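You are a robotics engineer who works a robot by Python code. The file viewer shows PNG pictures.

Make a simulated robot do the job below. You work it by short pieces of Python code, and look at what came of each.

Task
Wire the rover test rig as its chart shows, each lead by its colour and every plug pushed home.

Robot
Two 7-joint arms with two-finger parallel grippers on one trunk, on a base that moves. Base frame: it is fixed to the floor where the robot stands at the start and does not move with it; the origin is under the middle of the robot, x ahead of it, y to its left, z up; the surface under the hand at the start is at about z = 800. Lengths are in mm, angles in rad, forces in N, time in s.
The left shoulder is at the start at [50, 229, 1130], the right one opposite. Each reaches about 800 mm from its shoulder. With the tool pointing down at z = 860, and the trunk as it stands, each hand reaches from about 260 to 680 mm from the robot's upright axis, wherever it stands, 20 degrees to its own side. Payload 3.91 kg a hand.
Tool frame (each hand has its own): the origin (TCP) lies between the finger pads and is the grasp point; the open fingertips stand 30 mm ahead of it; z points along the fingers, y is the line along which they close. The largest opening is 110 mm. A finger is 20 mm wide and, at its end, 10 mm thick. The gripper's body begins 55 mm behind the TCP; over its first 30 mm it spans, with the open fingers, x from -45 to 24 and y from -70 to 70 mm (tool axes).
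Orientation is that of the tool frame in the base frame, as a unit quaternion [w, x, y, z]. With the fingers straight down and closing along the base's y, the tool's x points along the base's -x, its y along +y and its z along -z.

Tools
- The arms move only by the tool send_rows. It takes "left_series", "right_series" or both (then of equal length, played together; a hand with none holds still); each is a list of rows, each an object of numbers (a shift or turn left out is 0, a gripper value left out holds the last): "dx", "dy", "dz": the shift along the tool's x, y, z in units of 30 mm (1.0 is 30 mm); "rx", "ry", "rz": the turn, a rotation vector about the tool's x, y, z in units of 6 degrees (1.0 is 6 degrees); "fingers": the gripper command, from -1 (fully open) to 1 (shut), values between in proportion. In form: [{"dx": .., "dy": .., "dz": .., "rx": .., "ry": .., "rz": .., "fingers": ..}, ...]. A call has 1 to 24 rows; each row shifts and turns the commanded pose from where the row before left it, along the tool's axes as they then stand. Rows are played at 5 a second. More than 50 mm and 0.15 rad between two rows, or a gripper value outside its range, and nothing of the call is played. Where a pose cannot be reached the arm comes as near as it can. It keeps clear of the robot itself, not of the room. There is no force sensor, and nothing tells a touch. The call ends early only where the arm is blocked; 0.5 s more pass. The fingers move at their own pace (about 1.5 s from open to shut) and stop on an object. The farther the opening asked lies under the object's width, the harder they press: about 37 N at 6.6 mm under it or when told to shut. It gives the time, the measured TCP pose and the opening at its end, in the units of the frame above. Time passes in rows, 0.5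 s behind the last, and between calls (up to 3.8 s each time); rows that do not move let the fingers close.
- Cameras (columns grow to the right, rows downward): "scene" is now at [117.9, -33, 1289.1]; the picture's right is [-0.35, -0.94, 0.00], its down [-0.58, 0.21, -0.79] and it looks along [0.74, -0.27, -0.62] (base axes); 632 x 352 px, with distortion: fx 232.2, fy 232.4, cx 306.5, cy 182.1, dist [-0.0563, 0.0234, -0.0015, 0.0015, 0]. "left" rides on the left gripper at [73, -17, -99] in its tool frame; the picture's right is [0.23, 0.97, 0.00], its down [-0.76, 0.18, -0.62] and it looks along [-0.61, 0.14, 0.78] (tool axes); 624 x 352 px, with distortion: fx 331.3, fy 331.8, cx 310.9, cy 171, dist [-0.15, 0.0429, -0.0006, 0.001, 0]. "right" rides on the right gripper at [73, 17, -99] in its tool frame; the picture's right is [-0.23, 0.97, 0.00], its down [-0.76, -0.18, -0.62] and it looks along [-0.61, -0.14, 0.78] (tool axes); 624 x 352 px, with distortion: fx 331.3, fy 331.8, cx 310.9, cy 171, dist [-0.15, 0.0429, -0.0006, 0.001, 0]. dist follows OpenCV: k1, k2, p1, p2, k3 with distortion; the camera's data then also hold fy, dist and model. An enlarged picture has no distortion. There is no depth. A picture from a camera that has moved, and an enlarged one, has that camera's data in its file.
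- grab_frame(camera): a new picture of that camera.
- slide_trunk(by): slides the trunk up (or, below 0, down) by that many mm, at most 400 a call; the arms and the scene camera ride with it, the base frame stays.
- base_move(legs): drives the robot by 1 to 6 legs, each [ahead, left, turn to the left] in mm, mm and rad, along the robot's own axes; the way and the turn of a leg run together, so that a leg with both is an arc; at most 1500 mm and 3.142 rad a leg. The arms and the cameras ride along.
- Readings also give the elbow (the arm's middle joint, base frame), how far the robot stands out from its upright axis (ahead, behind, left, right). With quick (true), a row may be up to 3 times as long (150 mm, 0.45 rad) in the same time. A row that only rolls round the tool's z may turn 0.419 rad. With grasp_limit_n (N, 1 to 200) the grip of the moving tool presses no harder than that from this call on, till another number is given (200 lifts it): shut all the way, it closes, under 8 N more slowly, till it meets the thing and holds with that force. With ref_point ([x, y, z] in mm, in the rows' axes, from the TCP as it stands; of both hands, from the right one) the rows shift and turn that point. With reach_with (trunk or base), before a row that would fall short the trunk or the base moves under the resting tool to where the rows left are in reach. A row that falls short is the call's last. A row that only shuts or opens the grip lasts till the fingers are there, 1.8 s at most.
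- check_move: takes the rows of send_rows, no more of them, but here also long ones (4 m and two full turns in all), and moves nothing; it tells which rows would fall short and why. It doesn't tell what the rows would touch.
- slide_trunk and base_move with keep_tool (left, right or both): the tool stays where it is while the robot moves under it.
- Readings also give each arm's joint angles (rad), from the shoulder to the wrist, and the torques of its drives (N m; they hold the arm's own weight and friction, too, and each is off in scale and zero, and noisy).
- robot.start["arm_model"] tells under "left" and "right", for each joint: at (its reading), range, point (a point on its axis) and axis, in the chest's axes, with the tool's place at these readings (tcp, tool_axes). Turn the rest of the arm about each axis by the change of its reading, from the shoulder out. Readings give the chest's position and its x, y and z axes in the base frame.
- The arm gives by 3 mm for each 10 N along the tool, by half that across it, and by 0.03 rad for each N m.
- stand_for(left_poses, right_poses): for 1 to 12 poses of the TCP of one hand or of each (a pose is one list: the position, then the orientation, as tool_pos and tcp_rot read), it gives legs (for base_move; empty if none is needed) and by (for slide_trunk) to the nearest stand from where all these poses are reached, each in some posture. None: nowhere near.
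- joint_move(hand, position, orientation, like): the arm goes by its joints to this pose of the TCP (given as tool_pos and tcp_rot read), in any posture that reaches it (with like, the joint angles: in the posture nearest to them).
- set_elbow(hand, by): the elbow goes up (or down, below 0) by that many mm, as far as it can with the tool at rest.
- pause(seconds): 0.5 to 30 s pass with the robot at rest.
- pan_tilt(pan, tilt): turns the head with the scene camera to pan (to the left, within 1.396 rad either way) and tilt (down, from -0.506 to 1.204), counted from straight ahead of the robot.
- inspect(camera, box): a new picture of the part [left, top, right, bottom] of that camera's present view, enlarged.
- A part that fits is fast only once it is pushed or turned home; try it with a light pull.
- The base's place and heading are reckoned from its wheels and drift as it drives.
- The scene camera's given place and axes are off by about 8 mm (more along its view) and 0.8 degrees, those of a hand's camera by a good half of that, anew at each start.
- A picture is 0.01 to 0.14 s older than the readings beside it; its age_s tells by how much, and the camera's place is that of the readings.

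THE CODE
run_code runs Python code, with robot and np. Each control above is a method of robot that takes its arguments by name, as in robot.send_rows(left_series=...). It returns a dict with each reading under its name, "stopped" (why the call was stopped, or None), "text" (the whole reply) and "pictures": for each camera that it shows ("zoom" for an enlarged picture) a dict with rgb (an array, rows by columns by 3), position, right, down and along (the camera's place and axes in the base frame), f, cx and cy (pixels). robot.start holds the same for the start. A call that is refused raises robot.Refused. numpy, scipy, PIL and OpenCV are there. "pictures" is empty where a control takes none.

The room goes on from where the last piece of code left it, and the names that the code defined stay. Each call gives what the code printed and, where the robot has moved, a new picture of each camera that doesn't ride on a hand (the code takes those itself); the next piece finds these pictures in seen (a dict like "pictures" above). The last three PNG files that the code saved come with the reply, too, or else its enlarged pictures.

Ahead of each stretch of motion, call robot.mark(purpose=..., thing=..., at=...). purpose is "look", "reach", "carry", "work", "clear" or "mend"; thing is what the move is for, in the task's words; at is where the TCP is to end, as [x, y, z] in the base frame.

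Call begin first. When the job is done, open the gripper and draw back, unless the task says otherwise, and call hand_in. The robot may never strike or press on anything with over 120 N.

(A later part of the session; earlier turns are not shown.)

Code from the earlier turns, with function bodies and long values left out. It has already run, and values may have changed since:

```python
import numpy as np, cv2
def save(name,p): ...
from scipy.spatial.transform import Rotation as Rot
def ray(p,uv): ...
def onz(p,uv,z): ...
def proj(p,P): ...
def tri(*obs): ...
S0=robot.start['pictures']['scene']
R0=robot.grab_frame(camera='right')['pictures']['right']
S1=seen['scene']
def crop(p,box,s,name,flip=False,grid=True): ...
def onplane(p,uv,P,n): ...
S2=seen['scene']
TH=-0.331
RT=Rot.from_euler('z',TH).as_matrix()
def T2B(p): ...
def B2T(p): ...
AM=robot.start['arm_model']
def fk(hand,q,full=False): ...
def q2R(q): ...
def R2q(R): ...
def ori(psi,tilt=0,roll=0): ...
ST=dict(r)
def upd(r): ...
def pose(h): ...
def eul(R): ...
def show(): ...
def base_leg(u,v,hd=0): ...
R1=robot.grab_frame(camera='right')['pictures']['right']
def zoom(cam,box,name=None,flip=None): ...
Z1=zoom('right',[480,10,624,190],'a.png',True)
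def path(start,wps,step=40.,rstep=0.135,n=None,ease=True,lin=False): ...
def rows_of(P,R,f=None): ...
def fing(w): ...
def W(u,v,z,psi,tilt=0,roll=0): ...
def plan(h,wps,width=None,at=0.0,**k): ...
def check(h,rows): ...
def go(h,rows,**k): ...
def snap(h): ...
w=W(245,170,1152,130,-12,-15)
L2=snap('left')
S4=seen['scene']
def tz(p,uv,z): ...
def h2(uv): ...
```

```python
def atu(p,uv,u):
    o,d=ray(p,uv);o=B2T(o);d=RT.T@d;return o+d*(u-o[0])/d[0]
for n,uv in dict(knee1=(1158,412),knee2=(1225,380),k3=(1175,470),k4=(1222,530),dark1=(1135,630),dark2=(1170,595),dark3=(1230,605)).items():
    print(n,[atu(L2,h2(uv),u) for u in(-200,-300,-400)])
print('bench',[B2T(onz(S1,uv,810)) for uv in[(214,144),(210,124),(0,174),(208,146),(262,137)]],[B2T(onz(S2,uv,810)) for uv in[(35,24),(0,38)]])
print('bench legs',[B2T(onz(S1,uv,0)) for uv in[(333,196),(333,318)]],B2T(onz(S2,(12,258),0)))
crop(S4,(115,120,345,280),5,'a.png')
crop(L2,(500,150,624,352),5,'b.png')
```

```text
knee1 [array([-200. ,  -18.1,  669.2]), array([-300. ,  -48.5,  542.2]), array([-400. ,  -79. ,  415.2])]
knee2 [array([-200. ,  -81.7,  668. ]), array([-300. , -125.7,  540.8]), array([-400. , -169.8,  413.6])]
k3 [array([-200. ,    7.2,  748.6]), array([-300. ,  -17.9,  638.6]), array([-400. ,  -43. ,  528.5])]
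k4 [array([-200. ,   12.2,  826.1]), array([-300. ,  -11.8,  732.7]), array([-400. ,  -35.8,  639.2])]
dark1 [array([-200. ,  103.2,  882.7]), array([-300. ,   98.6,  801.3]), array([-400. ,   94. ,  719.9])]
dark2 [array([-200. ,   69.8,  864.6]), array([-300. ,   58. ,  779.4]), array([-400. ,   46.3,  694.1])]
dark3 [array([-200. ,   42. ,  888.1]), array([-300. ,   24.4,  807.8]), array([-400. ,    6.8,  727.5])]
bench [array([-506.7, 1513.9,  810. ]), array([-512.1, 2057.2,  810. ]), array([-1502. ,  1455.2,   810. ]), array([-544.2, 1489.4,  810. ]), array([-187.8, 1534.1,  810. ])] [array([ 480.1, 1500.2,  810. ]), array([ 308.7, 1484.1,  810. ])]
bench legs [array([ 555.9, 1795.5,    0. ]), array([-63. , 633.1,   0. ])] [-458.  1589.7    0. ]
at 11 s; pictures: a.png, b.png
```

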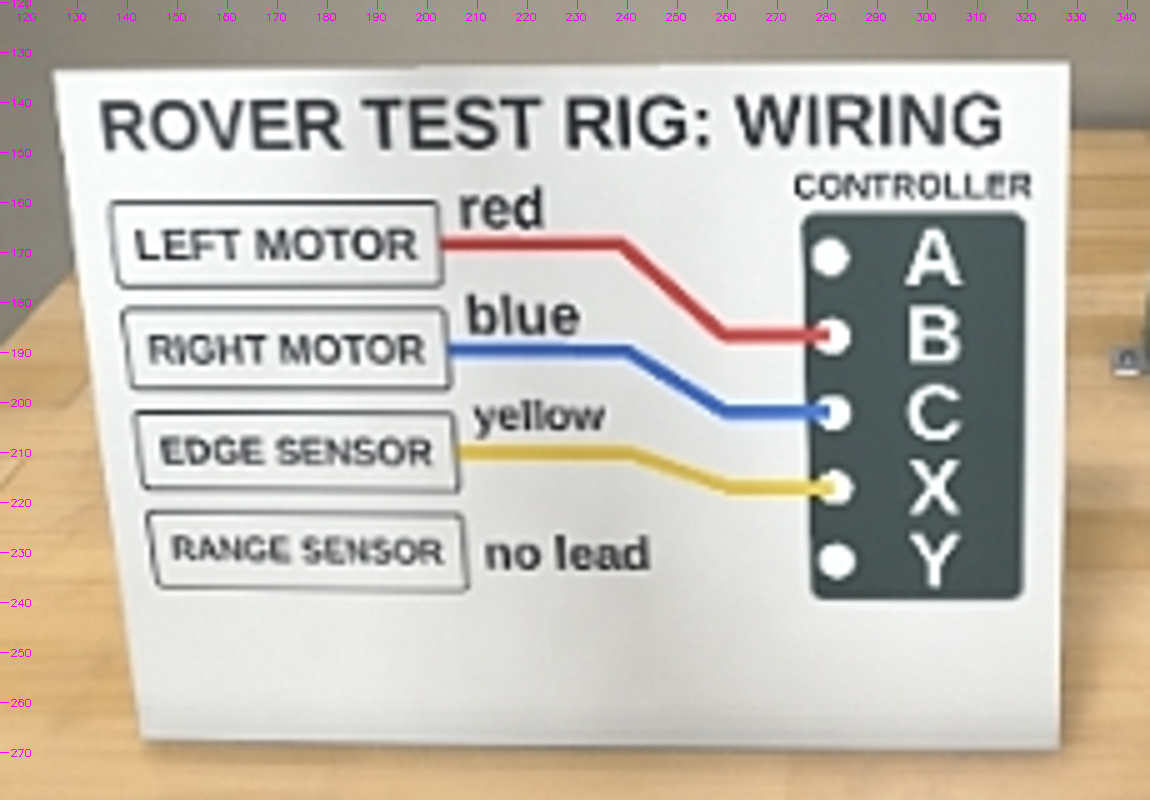

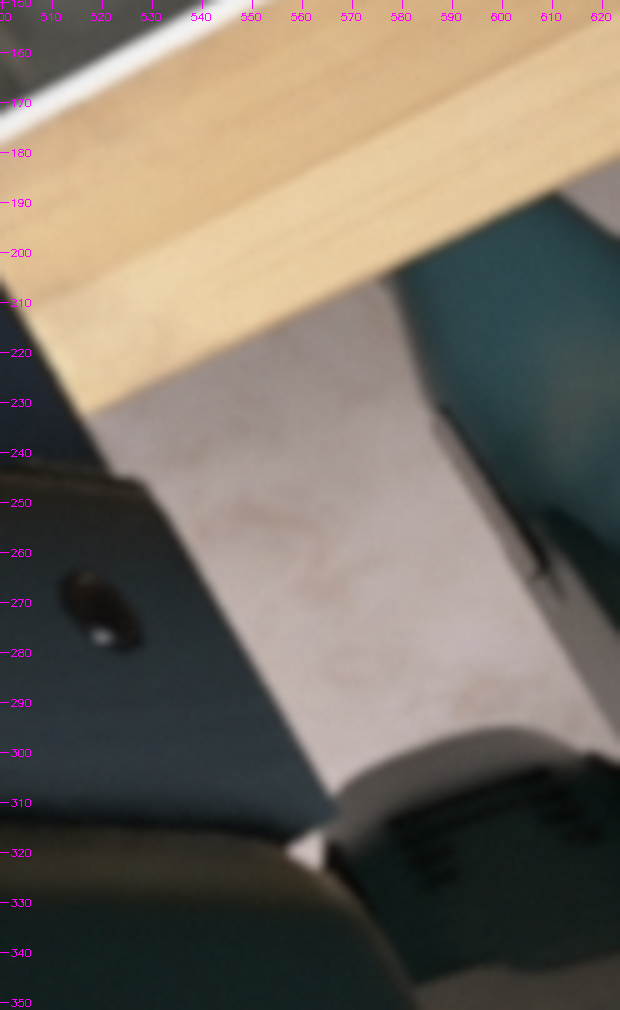

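```python
from scipy.optimize import least_squares
def chest_of(u,v,hd,z): return T2B([u,v,z]),Rot.from_euler('z',TH+np.radians(hd)).as_matrix()
def ik_all(h,w,stand,n=25,seed=0,q0=None):
    C,RC=chest_of(*stand);Pt=RC.T@(w[0]-C);Rt=RC.T@w[1]
    rg=np.array(AM[h]['range']);rs=np.random.RandomState(seed);out=[]
    def f(q):
        P,R=fk(h,q);return np.r_[(P-Pt)/100,Rot.from_matrix(R.T@Rt).as_rotvec()*2, 0.02*((q-rg.mean(1))/(rg[:,1]-rg[:,0])*2)**5]
    for i in range(n):
        q=np.array(q0) if (q0 is not None and i==0) else rg[:,0]+(0.1+0.8*rs.rand(7))*(rg[:,1]-rg[:,0])
        s=least_squares(f,np.clip(q,rg[:,0]+.02,rg[:,1]-.02),bounds=(rg[:,0]+.01,rg[:,1]-.01),max_nfev=40)
        if np.linalg.norm(s.fun[:6])<0.01:
            pts=fk(h,s.x,True)[2];out.append((s.x,B2T(C+RC@pts[3]),np.minimum(s.x-rg[:,0],rg[:,1]-s.x).min()))
    return out
qn=np.array(ST['left_joint angles'])
def rep(name,w,stand,q0):
    o=ik_all('left',w,stand,n=1,q0=q0)
    print(name,[( [round(x,2) for x in q.tolist()],e.round().tolist(),round(m,2)) for q,e,m in o]);return o[0][0] if o else q0
P3=(-300,-70,-30,1250)
q=rep('now',pose('left'),P3,qn)
q=rep('pre',W(175,210,1125,90,0,29),P3,q)
q=rep('grasp',W(131,210,1046,90,0,29),P3,q)
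q=rep('lift',W(131,210,1150,90,0,29),P3,q)
q=rep('mid',W(200,0,1150,180,0,29),P3,q)
q=rep('mid2',W(280,-150,1150,240,0,29),P3,q)
q=rep('over',W(400,-250,1150,270,0,29),P3,q)
q=rep('place',W(400,-250,1046,270,0,29),P3,q)
q=rep('red',W(38,-90,835,100),P3[:3]+(1150,),qn)
q=rep('B',W(200,185,865,0),P3[:3]+(1150,),q)
q=rep('RM',W(200,-246,865,0),P3[:3]+(1150,),q)
P4=(-300,130,-30,1130)
q=rep('red',W(38,-90,835,100),P4,qn)
for n,w in [('B',W(200,185,865,0)),('LM',W(225,515,865,0)),('X',W(225,85,865,0)),('E',W(225,-97,865,0))]: q=rep(n,w,P4,q)
q=rep('blue',W(468,404,835,95,0,-10),P4,qn)
q=rep('yel',W(365,420,835,240,0,0),P4,q)
```

```text
now [([1.16, 1.76, -0.93, 2.09, -1.65, 1.53, -0.02], [-19.0, 387.0, 1278.0], np.float64(0.42))]
pre [([-0.07, 2.17, -0.37, 1.74, -0.77, 1.57, -1.17], [14.0, 314.0, 1417.0], np.float64(0.4))]
grasp [([0.0, 2.05, -0.55, 1.92, -0.93, 1.37, -1.07], [12.0, 337.0, 1385.0], np.float64(0.51))]
lift [([0.19, 2.21, -0.51, 1.9, -0.78, 1.61, -1.1], [-28.0, 332.0, 1427.0], np.float64(0.36))]
mid [([-0.14, 1.89, 0.18, 2.06, -0.99, 1.02, 0.95], [33.0, 341.0, 1347.0], np.float64(0.45))]
mid2 [([-0.89, 2.4, 0.88, 1.82, -1.58, 0.99, 2.61], [125.0, 177.0, 1391.0], np.float64(0.16))]
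over []
place []
red [([1.3, 0.83, -1.77, 2.28, -1.98, 1.39, 0.63], [152.0, 182.0, 1086.0], np.float64(0.24))]
B [([0.82, 1.71, -1.22, 2.0, -1.65, 1.18, -2.3], [1.0, 378.0, 1172.0], np.float64(0.52))]
RM [([1.47, 0.4, -1.73, 1.37, -1.62, 1.36, -1.63], [161.0, 45.0, 1118.0], np.float64(0.64))]
red [([1.46, 0.19, -1.78, 1.64, -1.7, 1.36, 0.61], [142.0, 184.0, 1092.0], np.float64(0.59))]
B [([1.44, 1.15, -1.66, 1.97, -1.71, 1.4, -1.78], [119.0, 470.0, 1109.0], np.float64(0.54))]
LM [([1.13, 1.86, -1.5, 1.71, -1.49, 1.21, -2.78], [-44.0, 597.0, 1160.0], np.float64(0.23))]
X [([1.5, 0.81, -1.72, 1.7, -1.64, 1.38, -1.73], [160.0, 373.0, 1112.0], np.float64(0.62))]
E [([1.5, 0.21, -1.72, 1.05, -1.55, 1.4, -1.78], [145.0, 188.0, 1106.0], np.float64(0.61))]
blue [([1.29, 0.97, -1.46, 0.59, -1.6, 1.21, -1.34], [141.0, 421.0, 1080.0], np.float64(0.55))]
yel [([1.24, 1.3, -1.48, 1.17, -1.56, 1.32, 1.43], [88.0, 510.0, 1099.0], np.float64(0.68))]
at 11 s; pictures: none, as the robot has not moved
```

```python
P3=(-305,-70,-30,1270)
q=rep('now',pose('left'),P3,qn)
q=rep('m',W(220,200,1150,200,0,-5),P3,q)
q=rep('pre',W(175,210,1125,270,0,-29),P3,q)
q=rep('grasp',W(131,210,1046,270,0,-29),P3,q)
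q=rep('lift',W(131,210,1150,270,0,-29),P3,q)
q=rep('mid',W(170,100,1150,225,0,-29),P3,q)
q=rep('mid',W(200,0,1150,180,0,-29),P3,q)
q=rep('mid2',W(280,-150,1150,120,0,-29),P3,q)
q=rep('over',W(400,-250,1150,90,0,-29),P3,q)
q=rep('place',W(400,-250,1046,90,0,-29),P3,q)
q=rep('back',W(355,-250,1126,90,0,-29),P3,q)
# chart from S4 with unknown pose: fit 420x297 rectangle
def fitrect(p,uvs,Wd=420,H=297):
    def pts(x):
        o=T2B(x[:3]);R=RT@Rot.from_euler('z',x[3]).as_matrix();up=np.array([np.sin(x[4]),0,np.cos(x[4])])
        return [o+R@(a*np.array([0,Wd,0])+b*up*x[5]) for a,b in[(0,0),(1,0),(1,1),(0,1)]]
    s=least_squares(lambda x:np.concatenate([proj(p,P)-uv for P,uv in zip(pts(x),uvs)]),[0,0,810,0,.5,H])
    print(s.x[:3],np.degrees(s.x[3:5]),s.x[5],np.round(s.fun,1),[B2T(P) for P in pts(s.x)])
fitrect(S4,[(326.6,269),(143,267.3),(125.3,133.6),(328.6,131.7)])
fitrect(S0,[(261,221.5),(112.3,222.5),(96,112.5),(256,108.5)])
for uv in[(326.6,269),(143,267.3),(548,320),(420,146),(340,146),(250,326)]: print(tz(S4,uv,810),tz(S4,uv,800))
```

```text
now [([1.22, 1.75, -1.05, 2.09, -1.69, 1.48, -0.02], [-22.0, 387.0, 1293.0], np.float64(0.42))]
m [([0.23, 2.02, -0.36, 1.9, -1.22, 1.41, 1.03], [-16.0, 353.0, 1401.0], np.float64(0.54))]
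pre [([-0.14, 2.15, -0.36, 1.72, -0.78, 1.52, 1.96], [20.0, 310.0, 1430.0], np.float64(0.41))]
grasp [([-0.13, 2.06, -0.5, 1.89, -0.91, 1.3, 2.04], [22.0, 327.0, 1403.0], np.float64(0.51))]
lift [([0.13, 2.19, -0.51, 1.9, -0.79, 1.55, 2.03], [-22.0, 329.0, 1443.0], np.float64(0.37))]
mid [([-0.49, 2.25, 0.28, 1.88, -0.97, 1.63, 1.75], [68.0, 255.0, 1435.0], np.float64(0.32))]
mid [([-0.84, 2.42, 0.74, 1.84, -1.22, 1.68, 1.34], [115.0, 177.0, 1420.0], np.float64(0.14))]
mid2 []
over []
place []
back []
[  0.8   6.3 810.5] [ 1.  29.6] 300.0067801235159 [ 0.  -0.1  0.   0.1 -0.  -0.2 -0.   0.2] [array([  0.8,   6.3, 810.5]), array([ -6.6, 426.3, 810.5]), array([ 141.7,  428.9, 1071.2]), array([ 149.1,    8.9, 1071.2])]
[  0.8   0.3 810.1] [-0.  29.2] 299.8093129684146 [-0.1 -0.2  0.   0.2 -0.  -0.4  0.1  0.4] [array([  0.8,   0.3, 810.1]), array([  0.9, 420.3, 810.1]), array([ 147.1,  420.2, 1071.9]), array([ 147. ,    0.2, 1071.9])]
[  0.8   6.3 810. ] [  6.7   5.4 800. ]
[ -6.  426.8 810. ] [ -0.3 434.7 800. ]
[-103.8 -411.5  810. ] [-100.2 -421.1  800. ]
[ 549.8 -404.8  810. ] [ 567.1 -414.3  800. ]
[542.9 -76.4 810. ] [560.1 -79.  800. ]
[-119.8  155.9  810. ] [-116.5  158.1  800. ]
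at 11 s; pictures: none, as the robot has not moved
```

```python
for nm,w in [('mid2',W(280,-150,1150,120,0,-29)),('over',W(400,-250,1150,90,0,-29)),('place',W(400,-250,1046,90,0,-29))]:
    print(nm,RT.T@w[1][:,2],B2T(w[0]+w[1]@[0,0,-190]))
    for q_,e,m in ik_all('left',w,P3,n=10): print('  ',np.round(q_,2).tolist(),e,round(m,2))
```

```text
mid2 [ 0.4  0.2 -0.9] [ 200.2 -196.1 1316.2]
   [1.97, 0.53, -1.99, 1.56, -1.68, 1.58, 0.45] [ 147.1   95.1 1369.1] 0.42
   [1.98, 0.52, -2.01, 1.56, 1.47, -1.57, -2.69] [ 146.    94.3 1372.3] 0.31
   [1.97, 0.53, -1.99, 1.56, -1.69, 1.59, 0.45] [ 147.1   95.1 1369. ] 0.42
over [ 0.5 -0.  -0.9] [ 307.9 -250.  1316.2]
   [1.66, 0.25, -1.6, 0.79, -1.95, 1.38, -0.48] [ 145.2    2.1 1297.8] 0.62
   [1.38, 0.15, -0.8, 0.79, 0.47, -1.61, 2.46] [ 133.1  -22.9 1225.3] 0.39
   [1.28, -0.27, 0.31, 0.79, 2.49, 1.57, -1.12] [  68.3 -109.6 1201.2] 0.13
   [1.39, 0.15, -0.82, 0.79, 0.49, -1.61, 2.47] [ 134.   -21.5 1227.2] 0.4
   [1.71, 0.25, -1.72, 0.79, -1.85, 1.34, -0.46] [ 143.8    1.8 1308.9] 0.65
   [1.28, -0.0, -0.35, 0.79, 0.02, -1.66, 2.28] [ 110.7  -55.1 1200. ] 0.35
   [1.28, -0.0, -0.36, 0.79, 0.03, -1.66, 2.28] [ 111.3  -54.3 1200.3] 0.35
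   [1.28, -0.0, -0.35, 0.79, 0.02, -1.66, 2.28] [ 110.6  -55.2 1200. ] 0.35
   [1.65, 0.25, -1.56, 0.79, -1.98, 1.4, -0.48] [ 145.5    2.  1293.6] 0.61
place [ 0.5 -0.  -0.9] [ 307.9 -250.  1212.2]
   [1.52, 0.25, -1.71, 0.78, -1.97, 1.21, -0.39] [ 145.1   -0.6 1252.6] 0.65
   [1.17, 0.1, -0.67, 0.78, 0.27, -1.47, 2.45] [ 114.7  -25.  1163. ] 0.51
   [1.1, -0.26, 0.28, 0.78, 2.51, 1.4, -1.07] [  55.5  -99.1 1149.8] 0.14
   [1.19, 0.13, -0.75, 0.78, 0.35, -1.46, 2.48] [ 119.2  -20.1 1168.5] 0.52
   [1.11, 0.0, -0.38, 0.78, -0.0, -1.48, 2.33] [  97.3  -45.1 1148.7] 0.4
   [1.11, 0.0, -0.38, 0.78, -0.0, -1.48, 2.33] [  97.3  -45.1 1148.7] 0.4
   [1.11, 0.0, -0.38, 0.78, -0.0, -1.48, 2.33] [  97.3  -45.1 1148.7] 0.4
   [1.51, 0.25, -1.68, 0.78, -2.0, 1.22, -0.4] [ 145.    -0.  1249.2] 0.65
at 11 s; pictures: none, as the robot has not moved
```

```python
robot.mark(purpose='reach',thing='the chart',at=pose('left')[0].tolist())
r=upd(robot.slide_trunk(by=140,keep_tool='left'));show()
if not r['stopped']:
    r=upd(robot.base_move(legs=[base_leg(-310,-70,np.radians(-30))],keep_tool='left'));show();print(r['text'][:200])
    r=upd(robot.pan_tilt(pan=0.6,tilt=0.8))
L3=snap('left');save('l.png',L3)
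```

```text
left T [ 244.6  170.5 1152.3] psi,tilt,roll [129.9 -12.  -15.1] w 110.5 elbow [ -59.   348.9 1338.2] q [1.81, 0.29, -1.82, 1.03, -1.51, 1.28, -0.17]
right T [ -24.8 -253.3 1292.9] psi,tilt,roll [ 0.8 -0.   0. ] w 109.9 elbow [-273.  -421.2 1453.1] q [-0.29, 2.22, 0.66, 1.87, -0.89, 1.62, -2.51]
base [-400.5   47.7] 0.016 chest z 1269.6 t 13.5 stopped None out [712.0, 295.0, 368.0, 543.0]
left T [ 242.9  178.6 1152.6] psi,tilt,roll [130.5 -12.1 -14.9] w 110.5 elbow [ -11.6  406.6 1316.7] q [2.01, 1.24, -1.9, 1.86, -1.68, 1.42, 0.06]
right T [ -80.5 -437.2 1293.9] psi,tilt,roll [-19.1   0.   -0.1] w 109.9 elbow [-369.9 -509.7 1455.2] q [-0.29, 2.22, 0.66, 1.87, -0.9, 1.62, -2.51]
base [-332.5  -28.9] -0.335 chest z 1271.0 t 19.6 stopped stopped in leg 1: the robot was blocked (the scanner: something stands in the base's way); the commanded pose is now the measured one out [533.0, 295.0, 581.0, 543.0]
time: 19.6
left_tool_pos: [857.8, 23.0, 1152.6]
left_tcp_rot: [-0.048, 0.807, -0.566, 0.159]
left_gripper_width: 110.5
left_joint angles: [2.012, 1.239, -1.902, 1.859, -1.682, 1.419, 0.056]
left_joint
at 21 s; pictures: scene, l.png
```

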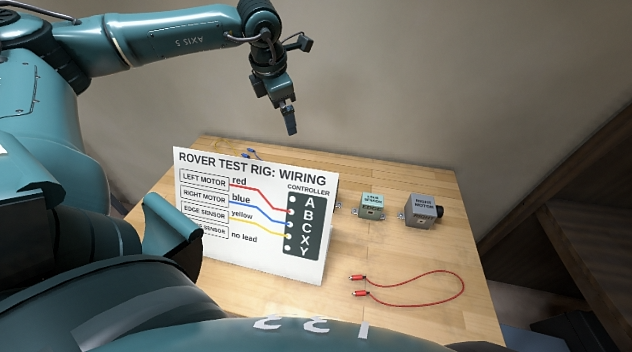

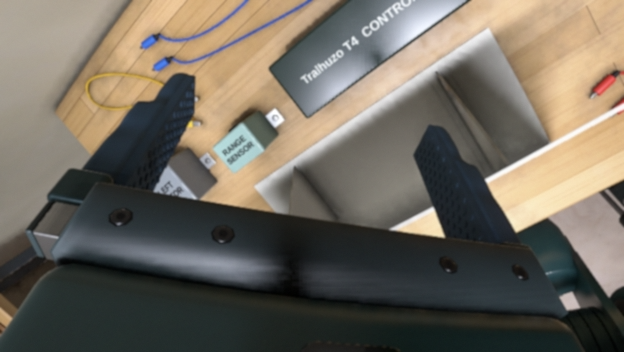

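```python
S5=seen['scene']
print('leg',[B2T(onz(S0,uv,0)) for uv in[(358,343),(150,347)]],B2T(onz(S2,(388,255),0)))
for uv in[(45,20),(118,8),(80,14)]: print('blue',tz(Z1,(623-uv[0],Z1['rgb'].shape[0]-1-uv[1]),812))
for n,uv,z in[('BRcorner',(455,169),810),('back',(340,155),810),('chBR',(321,286),810),('RM top back',(424,193),882),('edge top back',(374,193),872),('redplug1',(358,278),817),('redplug2',(360,293),817)]: print(n,tz(S5,uv,z))
Z7=zoom('scene',[320,140,480,240],'a.png')
Z8=zoom('left',[500,150,624,352],'b.png')
for st in[(-332,-29,-45,1270),(-325,-20,-50,1270)]:
    q=np.array(ST['left_joint angles'])
    q=rep('now',pose('left'),st,q)
    q=rep('m',W(220,200,1150,200,0,-5),st,q)
    q=rep('pre',W(175,210,1125,270,0,-29),st,q)
    q=rep('grasp',W(131,210,1046,270,0,-29),st,q)
    q=rep('lift',W(131,210,1150,270,0,-29),st,q)
    q=rep('place',W(400,-240,1046,90,0,-29),st,[1.5,.25,-1.7,.78,-1.97,1.2,-.4])
```

```text
leg [array([ -62.5, -372.8,    0. ]), array([-62.2, 631.2,   0. ])] [  47.9 -437.2    0. ]
blue [397.3 274.4 812. ]
blue [399.4 207.3 812. ]
blue [398.7 242.7 812. ]
BRcorner [ 574.3 -404.8  810. ]
back [539.   48.4 810. ]
chBR [  1.8   7.2 810. ]
RM top back [ 334.  -243.4  882. ]
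edge top back [302.8 -92.9 872. ]
redplug1 [ 44.1 -81.4 817. ]
redplug2 [  7.4 -90.8 817. ]
now [([1.17, 2.13, -1.13, 2.13, -1.6, 1.32, -0.03], [-38.0, 385.0, 1336.0], np.float64(0.38))]
m [([0.74, 2.16, -0.9, 1.94, -1.24, 1.43, 1.04], [-15.0, 355.0, 1396.0], np.float64(0.41))]
pre [([0.31, 2.19, -0.88, 1.77, -0.79, 1.5, 1.96], [22.0, 309.0, 1434.0], np.float64(0.37))]
grasp [([0.37, 2.12, -1.09, 1.93, -0.91, 1.26, 2.02], [27.0, 322.0, 1411.0], np.float64(0.44))]
lift [([0.56, 2.27, -0.98, 1.94, -0.83, 1.58, 2.05], [-23.0, 336.0, 1435.0], np.float64(0.29))]
place [([1.54, 0.6, -1.72, 0.96, -1.98, 1.23, -0.31], [166.0, 21.0, 1258.0], np.float64(0.78))]
now [([1.38, 2.25, -1.26, 2.18, -1.64, 1.41, -0.04], [-35.0, 386.0, 1309.0], np.float64(0.32))]
m [([0.97, 2.24, -1.08, 2.0, -1.29, 1.49, 1.05], [-14.0, 361.0, 1379.0], np.float64(0.32))]
pre [([0.53, 2.25, -1.1, 1.83, -0.83, 1.51, 1.98], [22.0, 315.0, 1431.0], np.float64(0.32))]
grasp [([0.56, 2.2, -1.32, 1.99, -0.94, 1.26, 2.03], [30.0, 322.0, 1413.0], np.float64(0.37))]
lift [([0.76, 2.35, -1.15, 2.0, -0.88, 1.62, 2.08], [-25.0, 343.0, 1423.0], np.float64(0.22))]
place [([1.54, 0.75, -1.73, 1.1, -2.01, 1.26, -0.23], [188.0, 31.0, 1260.0], np.float64(0.75))]
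at 21 s; pictures: a.png, b.png
```

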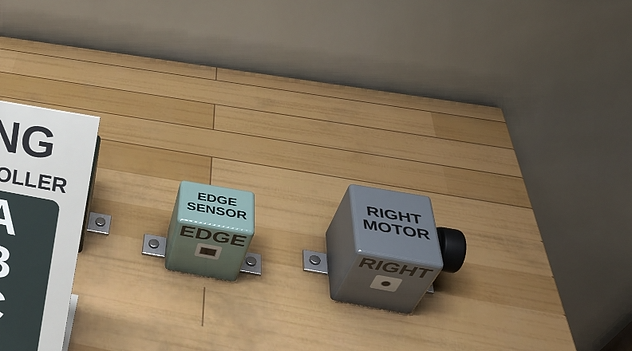

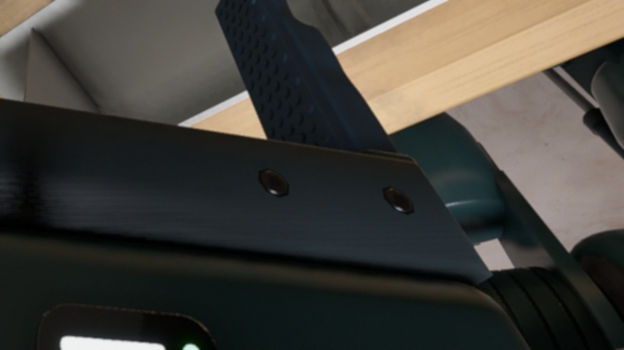

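```python
robot.mark(purpose='reach',thing='the chart',at=pose('left')[0].tolist())
x,y,a=ST['robot x, y, heading']
r=upd(robot.base_move(legs=[[0,0,float(TH+np.radians(-46)-a)]],keep_tool='left'));show()
L4=snap('left');save('l.png',L4)
```

```text
left T [ 243.   179.2 1152.6] psi,tilt,roll [130.6 -12.2 -15. ] w 110.5 elbow [ -12.7  406.9 1309.6] q [2.02, 1.29, -1.9, 1.88, -1.7, 1.44, 0.06]
right T [ -92.8 -444.4 1293.9] psi,tilt,roll [-20.8  -0.1  -0. ] w 109.9 elbow [-384.8 -511.4 1455.8] q [-0.29, 2.22, 0.66, 1.87, -0.9, 1.62, -2.51]
base [-334.8  -28.2] -0.363 chest z 1271.0 t 23.5 stopped stopped in leg 1: the robot was blocked (the scanner: something stands in the base's way); the commanded pose is now the measured one out [523.0, 295.0, 586.0, 543.0]
at 23 s; pictures: scene, l.png
```

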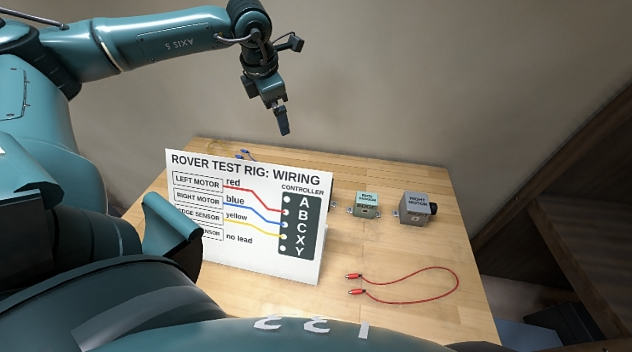

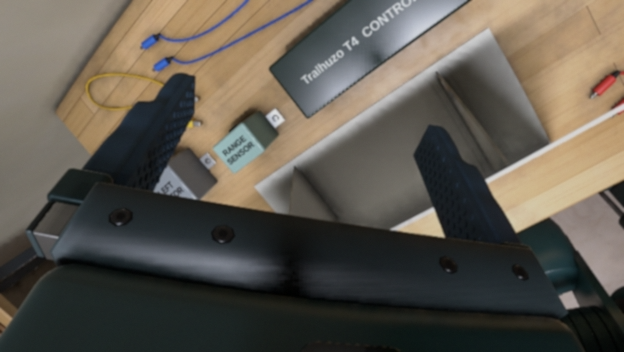

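```python
def overlay(p,lines,name,s=2,flip=False):
    a=cv2.resize(p['rgb'],None,fx=s,fy=s,interpolation=cv2.INTER_CUBIC).copy()
    for pts,c in lines:
        pts=np.array(pts,float);Q=np.concatenate([np.linspace(pts[i],pts[i+1],12) for i in range(len(pts)-1)]) if len(pts)>1 else pts
        uv=[]
        for P in Q:
            d=P-p['position']
            if d@p['along']>0.5*np.linalg.norm(d): uv.append((proj(p,P)+0.5)*s-0.5)
        if len(uv)>1: cv2.polylines(a,[np.round(np.array(uv)*8).astype(np.int32)],False,c,1,cv2.LINE_AA,3)
        elif uv: cv2.drawMarker(a,tuple(np.round(uv[0]).astype(int).tolist()),c,0,12,1)
    save(name,a[::-1,::-1].copy() if flip else a)
Z9=zoom('left',[480,176,624,352])
x,y,a=ST['robot x, y, heading'];Rb=Rot.from_euler('z',a).as_matrix()
def RB(p): return np.array([x,y,0])+Rb@np.array(p,float)
lines=[([RB([0,0,0]),RB([0,0,1100])],(255,0,0))]
for z in(400,600,800): lines.append(([RB([-100,-150,z]),RB([100,-150,z]),RB([100,150,z]),RB([-100,150,z]),RB([-100,-150,z])],(0,255,0) if z==800 else (0,200,255) if z==600 else (255,255,0)))
overlay(Z9,lines,'a.png',2)
ZA=zoom('left',[540,170,624,290],'b.png')
print(Z9['rgb'].shape)
```

```text
(350, 624, 3)
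at 23 s; pictures: a.png, b.png
```

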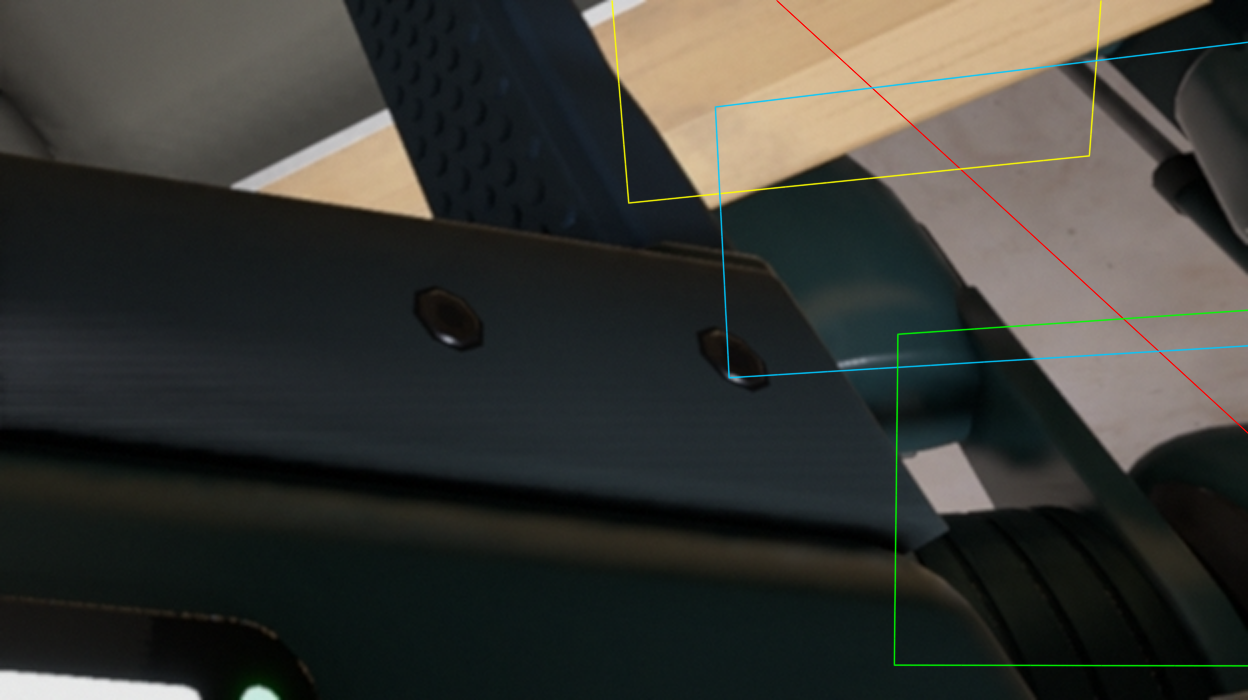

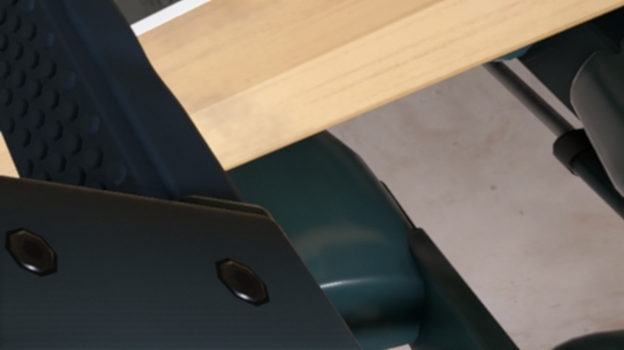

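```python
S6=seen['scene']
ZB=zoom('scene',[195,125,365,220])
lines=[]
for u in(350,400,450,500,550): lines.append(([T2B([u,-100,810]),T2B([u,600,810])],(0,255,0)))
for v in range(-100,601,100): lines.append(([T2B([350,v,810]),T2B([550,v,810])],(255,0,0) if v==0 else (0,255,255)))
overlay(ZB,lines,'a.png',2)
for uv in[(497,0),(420,65),(350,80),(622,0),(500,65),(400,120)]: print(tz(L2,h2(uv),812))
lines=[]
for u in(350,400,450,500,550): lines.append(([T2B([u,-100,810]),T2B([u,600,810])],(0,255,0)))
for v in range(-100,601,100): lines.append(([T2B([350,v,810]),T2B([550,v,810])],(255,0,0) if v==0 else (0,255,255)))
overlay(R1,lines,'b.png',2,True)
overlay(L4,lines,'c.png',2)
```

```text
[410.9 245.6 812. ]
[415.  318.9 812. ]
[443.7 371.3 812. ]
[357.4 178.6 812. ]
[377.  270.9 812. ]
[396.5 358.  812. ]
at 23 s; pictures: a.png, b.png, c.png
```

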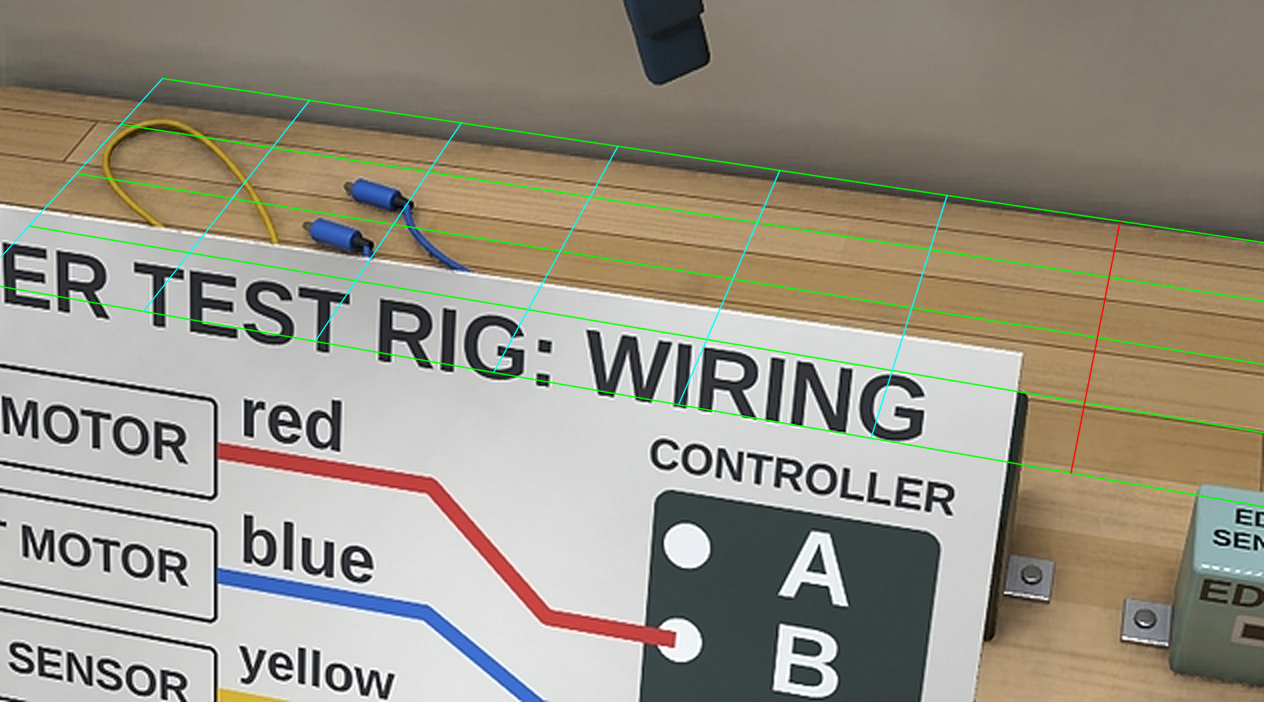

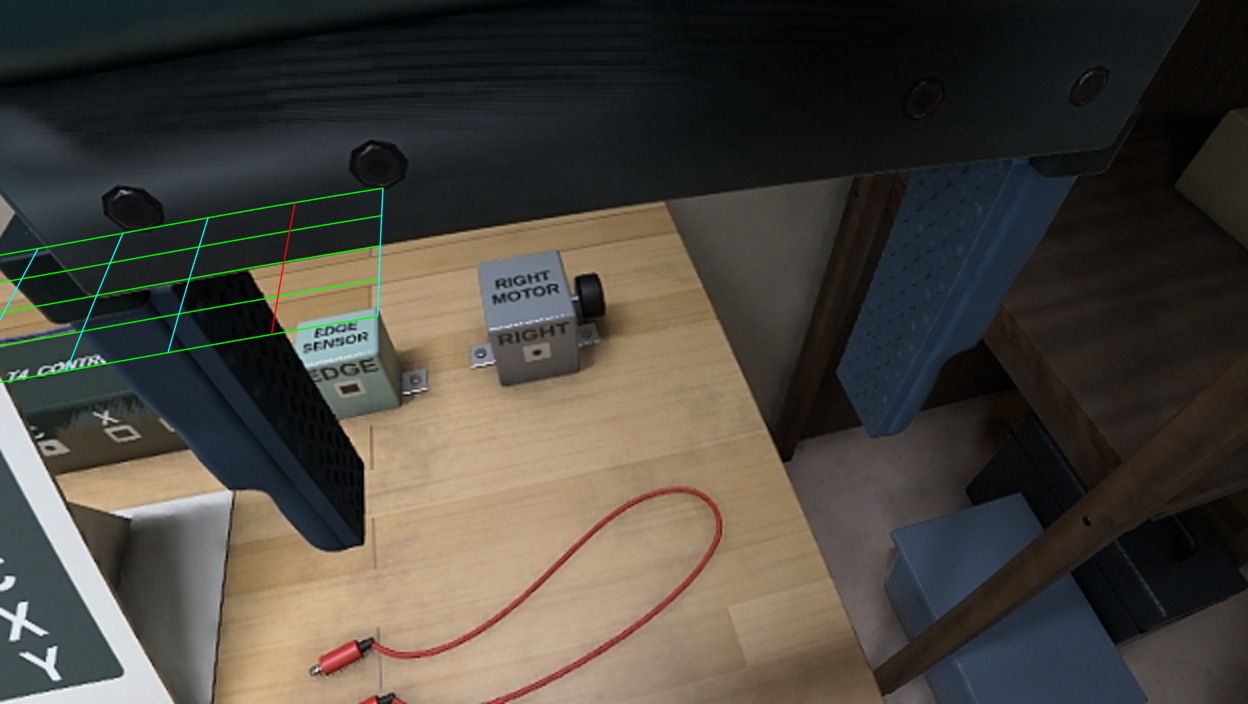

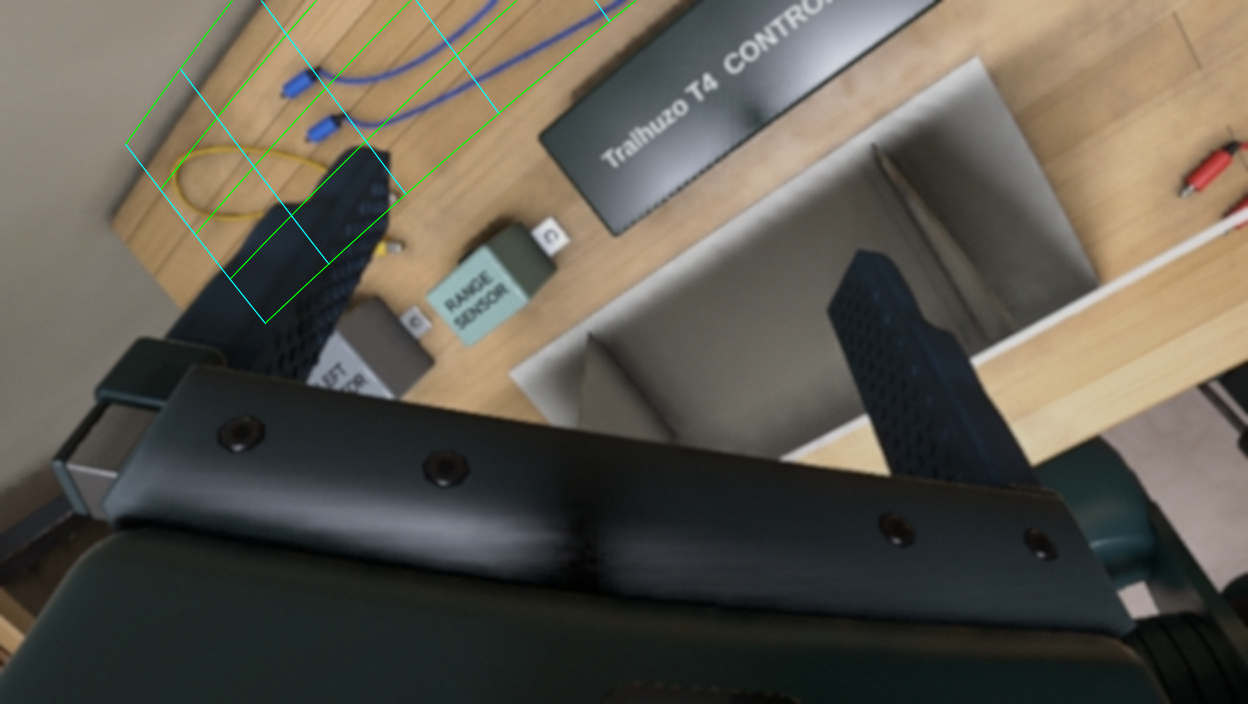

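```python
crop(S6,(155,135,345,295),5,'a.png')
C=np.array(ST['chest position']);AX=np.array(ST['chest axes'])
SH=C+AX.T@[50,229,0];print('shoulder',B2T(SH))
def longrows(h,ws):
    P=[pose(h)[0]]+[w[0] for w in ws];R=[pose(h)[1]]+[w[1] for w in ws];return rows_of(np.array(P),np.array(R))
for vp in(-120,-140,-160):
  ws=[W(220,200,1150,200,0,-5),W(178,215,1124,270,0,-29),W(134,215,1045,270,0,-29),W(134,215,1145,270,0,-29),W(170,140,1145,225,0,-29),W(220,50,1145,180,0,-29),W(290,-60,1145,130,0,-29),W(400,vp,1145,90,0,-29),W(400,vp,1045,90,0,-29)]
  print(vp,np.linalg.norm(ws[-1][0]+ws[-1][1]@[0,0,-190]-SH));check('left',longrows('left',ws))
```

```text
shoulder [-206.5  168.7 1271. ]
-120 592.853336737525
9 every row is in reach
-140 602.8459269949925
9 every row is in reach
-160 613.3280887975753
9 every row is in reach
at 23 s; pictures: scene, a.png
```

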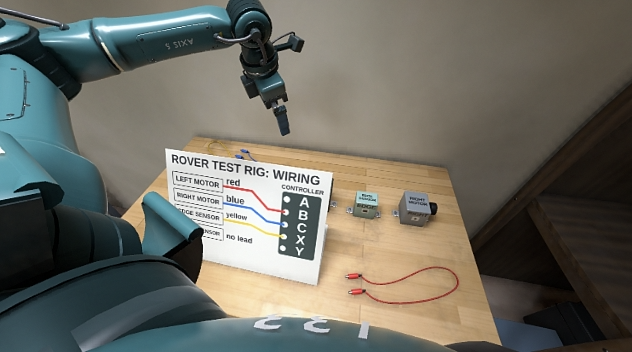

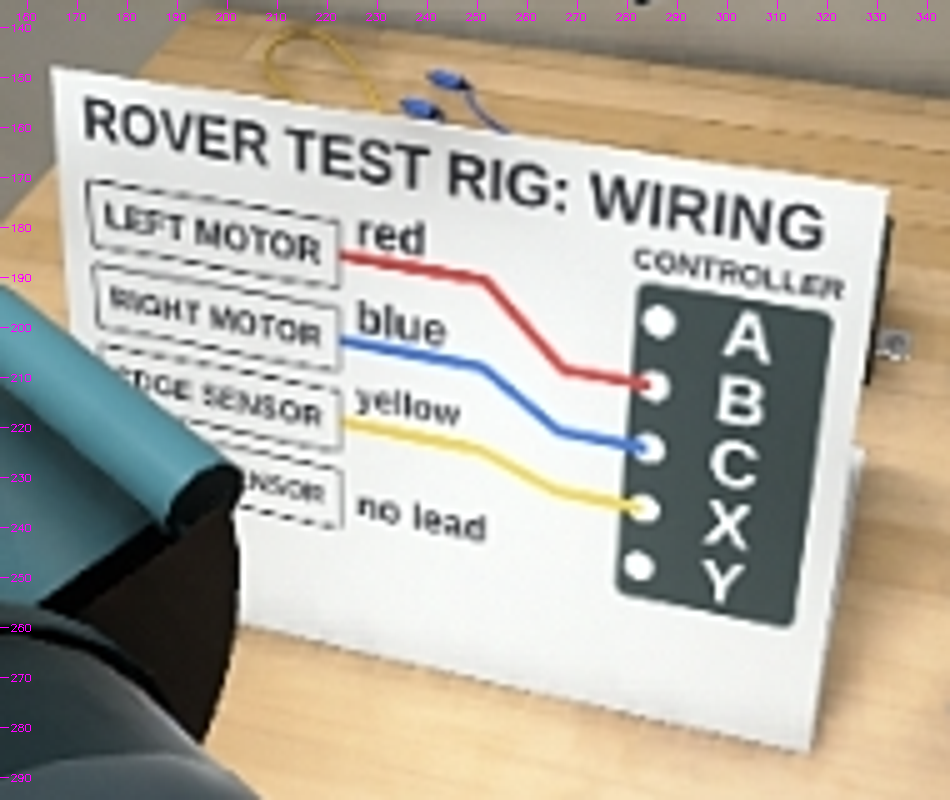

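```python
def chart_pts(x,Wd=420,H=300):
    o=T2B(x[:3]);R=RT@Rot.from_euler('z',x[3]).as_matrix();up=np.array([np.sin(x[4]),0,np.cos(x[4])])
    return {k:o+R@(a*np.array([0,Wd,0])+b*up*H) for k,(a,b) in dict(BR=(0,0),BL=(1,0),TL=(1,1),TR=(0,1)).items()}
def fitchart(p,obs,x0=(0,0,0)):
    full=lambda x:[x[0],x[1],810.3,x[2],np.radians(29.4)]
    s=least_squares(lambda x:np.concatenate([proj(p,chart_pts(full(x))[k])-uv for k,uv in obs.items()]),x0)
    c=chart_pts(full(s.x));print(s.x[:2],round(np.degrees(s.x[2]),2),np.round(s.fun,1),'top mid',B2T((c['TL']+c['TR'])/2));return s.x,c
xc,cc=fitchart(S6,dict(BR=(316.8,284.4),TR=(332.5,172.4),TL=(164.7,147.6)))
for uv in[(1240,221),(1000,352),(800,456)]: print('L4 edge',tz(L4,h2(uv),1071))
print('L4 foot',tz(L4,h2((977,58)),813),tz(L4,h2((508,372)),813))
```

```text
[3.6 9.7] 1.44 [-0.2  0.1  0.1 -0.3  0.1  0.2] top mid [ 145.5  223.3 1071.7]
L4 edge [ 160.2   44.5 1071. ]
L4 edge [ 158.4  117.4 1071. ]
L4 edge [ 156.9  188.  1071. ]
L4 foot [198.8  24.4 813. ] [190.9 423.3 813. ]
at 23 s; pictures: none, as the robot has not moved
```

```python
w=W(183,222,1128,271.4,0,-29.4)
robot.mark(purpose='reach',thing='the chart, which stands in the way of the sockets',at=T2B([136,222,1044]).tolist())
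rows=plan('left',[W(215,200,1155,200,0,-14),w],width=56,at=0.1);check('left',rows)
go('left',rows);show()
L5=snap('left');save('l.png',cv2.resize(L5['rgb'],None,fx=2,fy=2,interpolation=cv2.INTER_CUBIC))
```

```text
21 every row is in reach
left T [ 183.3  222.1 1129. ] psi,tilt,roll [-88.6   0.2 -29.5] w 56.1 elbow [  21.3  377.4 1311.8] q [1.93, 1.16, -1.99, 1.44, -1.1, 1.92, 2.24]
right T [ -92.9 -444.3 1294. ] psi,tilt,roll [-20.8  -0.1  -0. ] w 109.9 elbow [-386.8 -506.9 1453. ] q [-0.29, 2.22, 0.66, 1.87, -0.89, 1.63, -2.51]
base [-334.8  -28.2] -0.363 chest z 1267.5 t 28.0 stopped None out [533.0, 295.0, 567.0, 542.0]
at 28 s; pictures: scene, l.png
```

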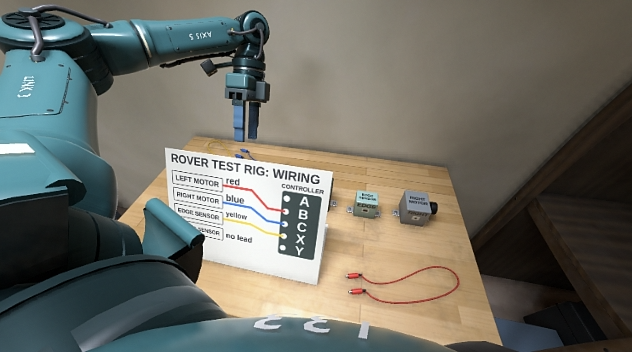

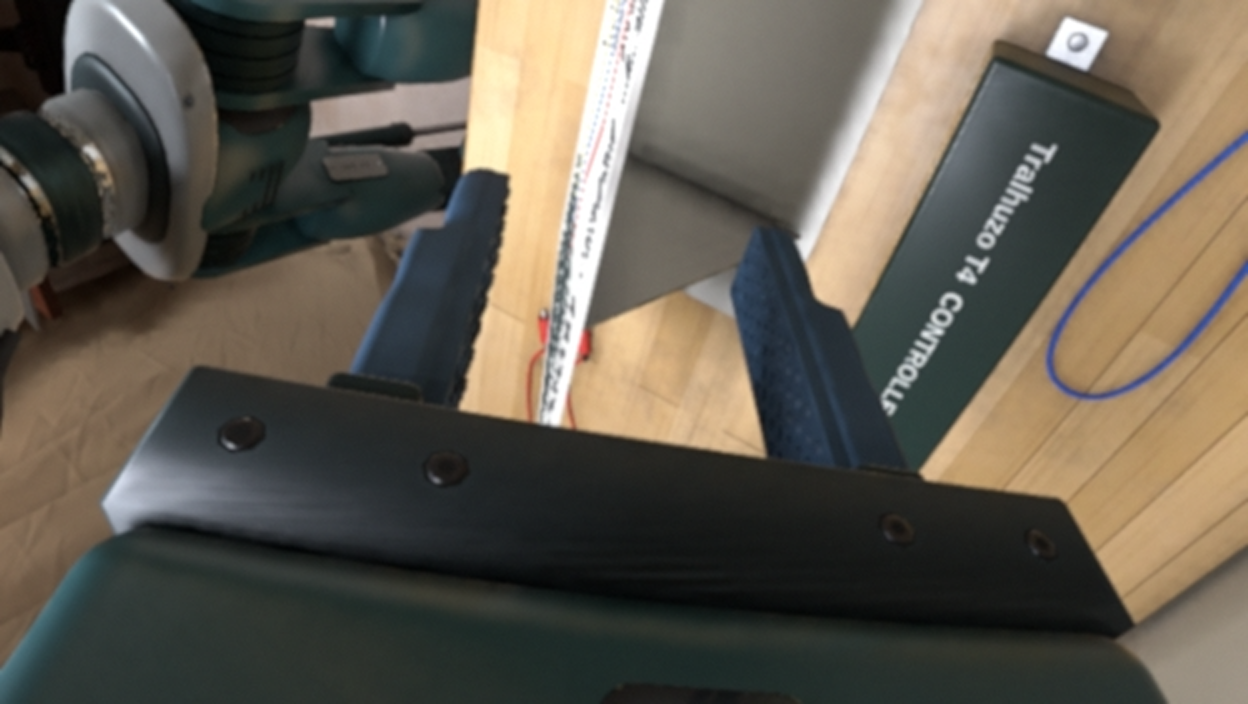

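```python
def totool(h,P): p,R=pose(h);return R.T@(np.array(P)-p)
def tool(h,p): P,R=pose(h);return P+R@np.array(p,float)
print('loop end',tz(L5,h2((1070,395)),812),tz(L5,h2((1050,360)),812),tz(L5,h2((1130,390)),812))
for uv in[(663,0),(651,0),(560,425),(549,425)]:
    print(uv,[ (totool('left',onz(L5,h2(uv),z)),tz(L5,h2(uv),z)) for z in(1071,)])
for uv in[(606,0),(537,400)]: print('bottom',tz(L5,h2(uv),811),totool('left',onz(L5,h2(uv),811)))
print('foot',tz(L5,h2((922,0)),813),tz(L5,h2((810,255)),813))
print('table edge',tz(L5,h2((478,0)),810),tz(L5,h2((463,165)),810))
print('ctl top',[tz(L5,h2(uv),880) for uv in[(997,58),(1157,122),(920,468)]])
def fingerlines(h,wd):
    L=[]
    for s in(1,-1):
        y=s*wd/2
        L.append(([tool(h,[-10,y,-30]),tool(h,[-10,y,30]),tool(h,[10,y,30]),tool(h,[10,y,-30])],(0,255,0)))
        L.append(([tool(h,[10,y,30]),tool(h,[10,y+s*10,30]),tool(h,[-10,y+s*10,30]),tool(h,[-10,y,30])],(0,255,0)))
    return L
ZC=zoom('left',[190,60,450,230])
overlay(ZC,fingerlines('left',ST['left_gripper_width'])+[([tool('left',[-100,0,65]),tool('left',[100,0,65])],(255,0,255))],'a.png',2)
```

```text
loop end [371.5 102.3 812. ] [347.9 116.7 812. ] [397.  124.1 812. ]
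(663, 0) [(array([46.9, -0.3, 66.6]), array([ 149. ,  267.9, 1071. ]))]
(651, 0) [(array([46. , -2.9, 68.1]), array([ 146. ,  266.9, 1071. ]))]
(560, 425) [(array([-95.1,   0.1,  67. ]), array([ 152.9,  125.9, 1071. ]))]
(549, 425) [(array([-98.2,  -3.6,  69.1]), array([ 148.8,  122.8, 1071. ]))]
bottom [ -4.9 205.4 811. ] [-10.5  -7.6 369.6]
bottom [  15.4 -155.1  811. ] [-371.4    2.3  365.6]
foot [180.9 269.8 813. ] [185.4 105.2 813. ]
table edge [-109.5  173.7  810. ] [-103.3   40.5  810. ]
ctl top [array([227.5, 264.1, 880. ]), array([299.5, 266.8, 880. ]), array([307.7,  45.7, 880. ])]
at 28 s; pictures: a.png
```

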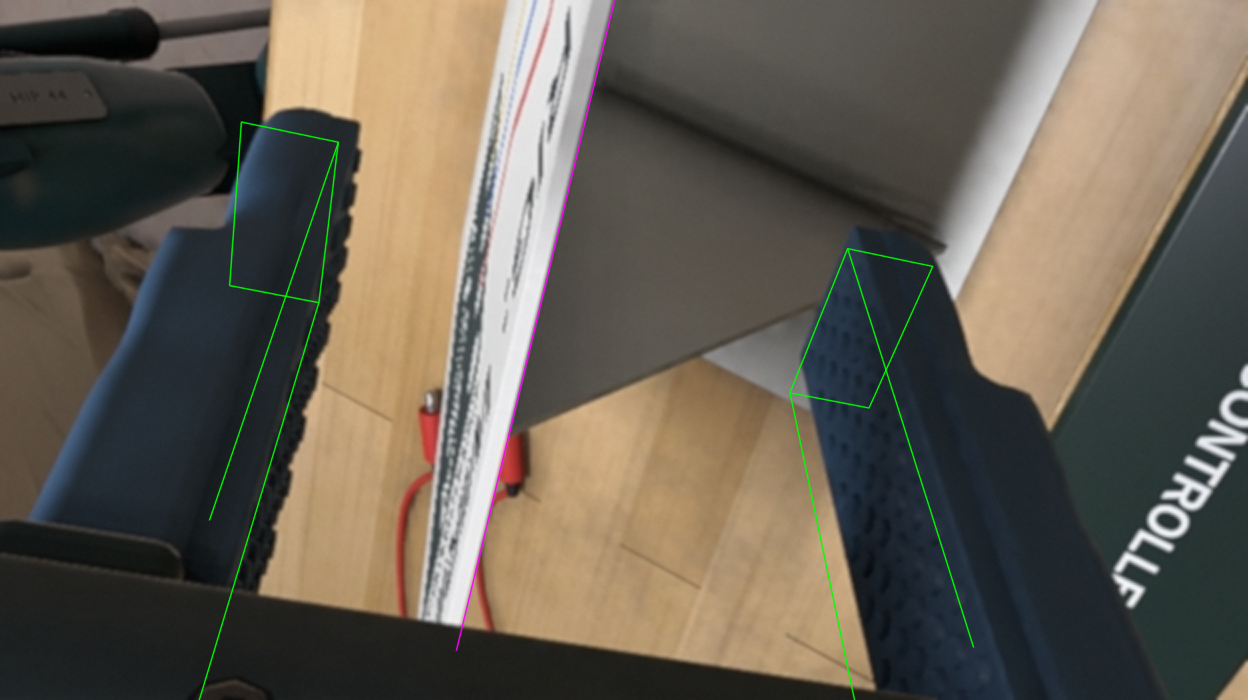

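```python
P,R=pose('left')
wg=(P+R@[0,-3,97],R)
robot.mark(purpose='reach',thing='the chart, which stands in the way of the sockets',at=wg[0].tolist())
rows=plan('left',[wg],step=30,width=30,at=0.3)+[dict(fingers=1.0)]
go('left',rows);show();GR=pose('left');tq0=ST['left_joint torques']
S7=robot.grab_frame(camera='scene')['pictures']['scene'];ZD=zoom('scene',[270,240,350,300])
robot.mark(purpose='carry',thing='the chart',at=(GR[0]+[0,0,6]).tolist())
go('left',plan('left',[(GR[0]+[0,0,6],GR[1])]));show();print(tq0,ST['left_joint torques'])
ZE=zoom('scene',[270,240,350,300]);save('a.png',np.hstack([ZD['rgb'],ZE['rgb']]))
L6=snap('left');save('l.png',L6)
```

```text
left T [ 133.1  221.2 1044.2] psi,tilt,roll [-88.7  -0.  -29.9] w 3.0 elbow [  -1.6  402.  1285.7] q [1.83, 1.27, -2.07, 1.66, -1.17, 1.69, 2.3]
right T [ -92.7 -444.4 1293.9] psi,tilt,roll [-20.9  -0.1  -0. ] w 109.9 elbow [-383.6 -508.  1454.2] q [-0.29, 2.22, 0.66, 1.87, -0.89, 1.63, -2.51]
base [-334.8  -28.2] -0.363 chest z 1269.3 t 30.1 stopped None out [489.0, 295.0, 582.0, 543.0]
left T [ 131.7  219.9 1049.7] psi,tilt,roll [-89.    0.2 -29.3] w 2.8 elbow [  -5.2  403.3 1289.5] q [1.84, 1.28, -2.07, 1.68, -1.17, 1.7, 2.3]
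right T [ -92.8 -444.3 1294. ] psi,tilt,roll [-20.9  -0.1  -0. ] w 109.9 elbow [-383.6 -508.  1454.2] q [-0.29, 2.22, 0.66, 1.87, -0.89, 1.63, -2.51]
base [-334.8  -28.2] -0.363 chest z 1269.3 t 30.7 stopped None out [487.0, 295.0, 583.0, 542.0]
[9.06, -3.24, 5.83, 1.44, 0.18, 0.29, -0.23] [10.4, -2.5, 6.55, 1.55, 0.47, 0.72, -0.05]
at 31 s; pictures: scene, a.png, l.png
```

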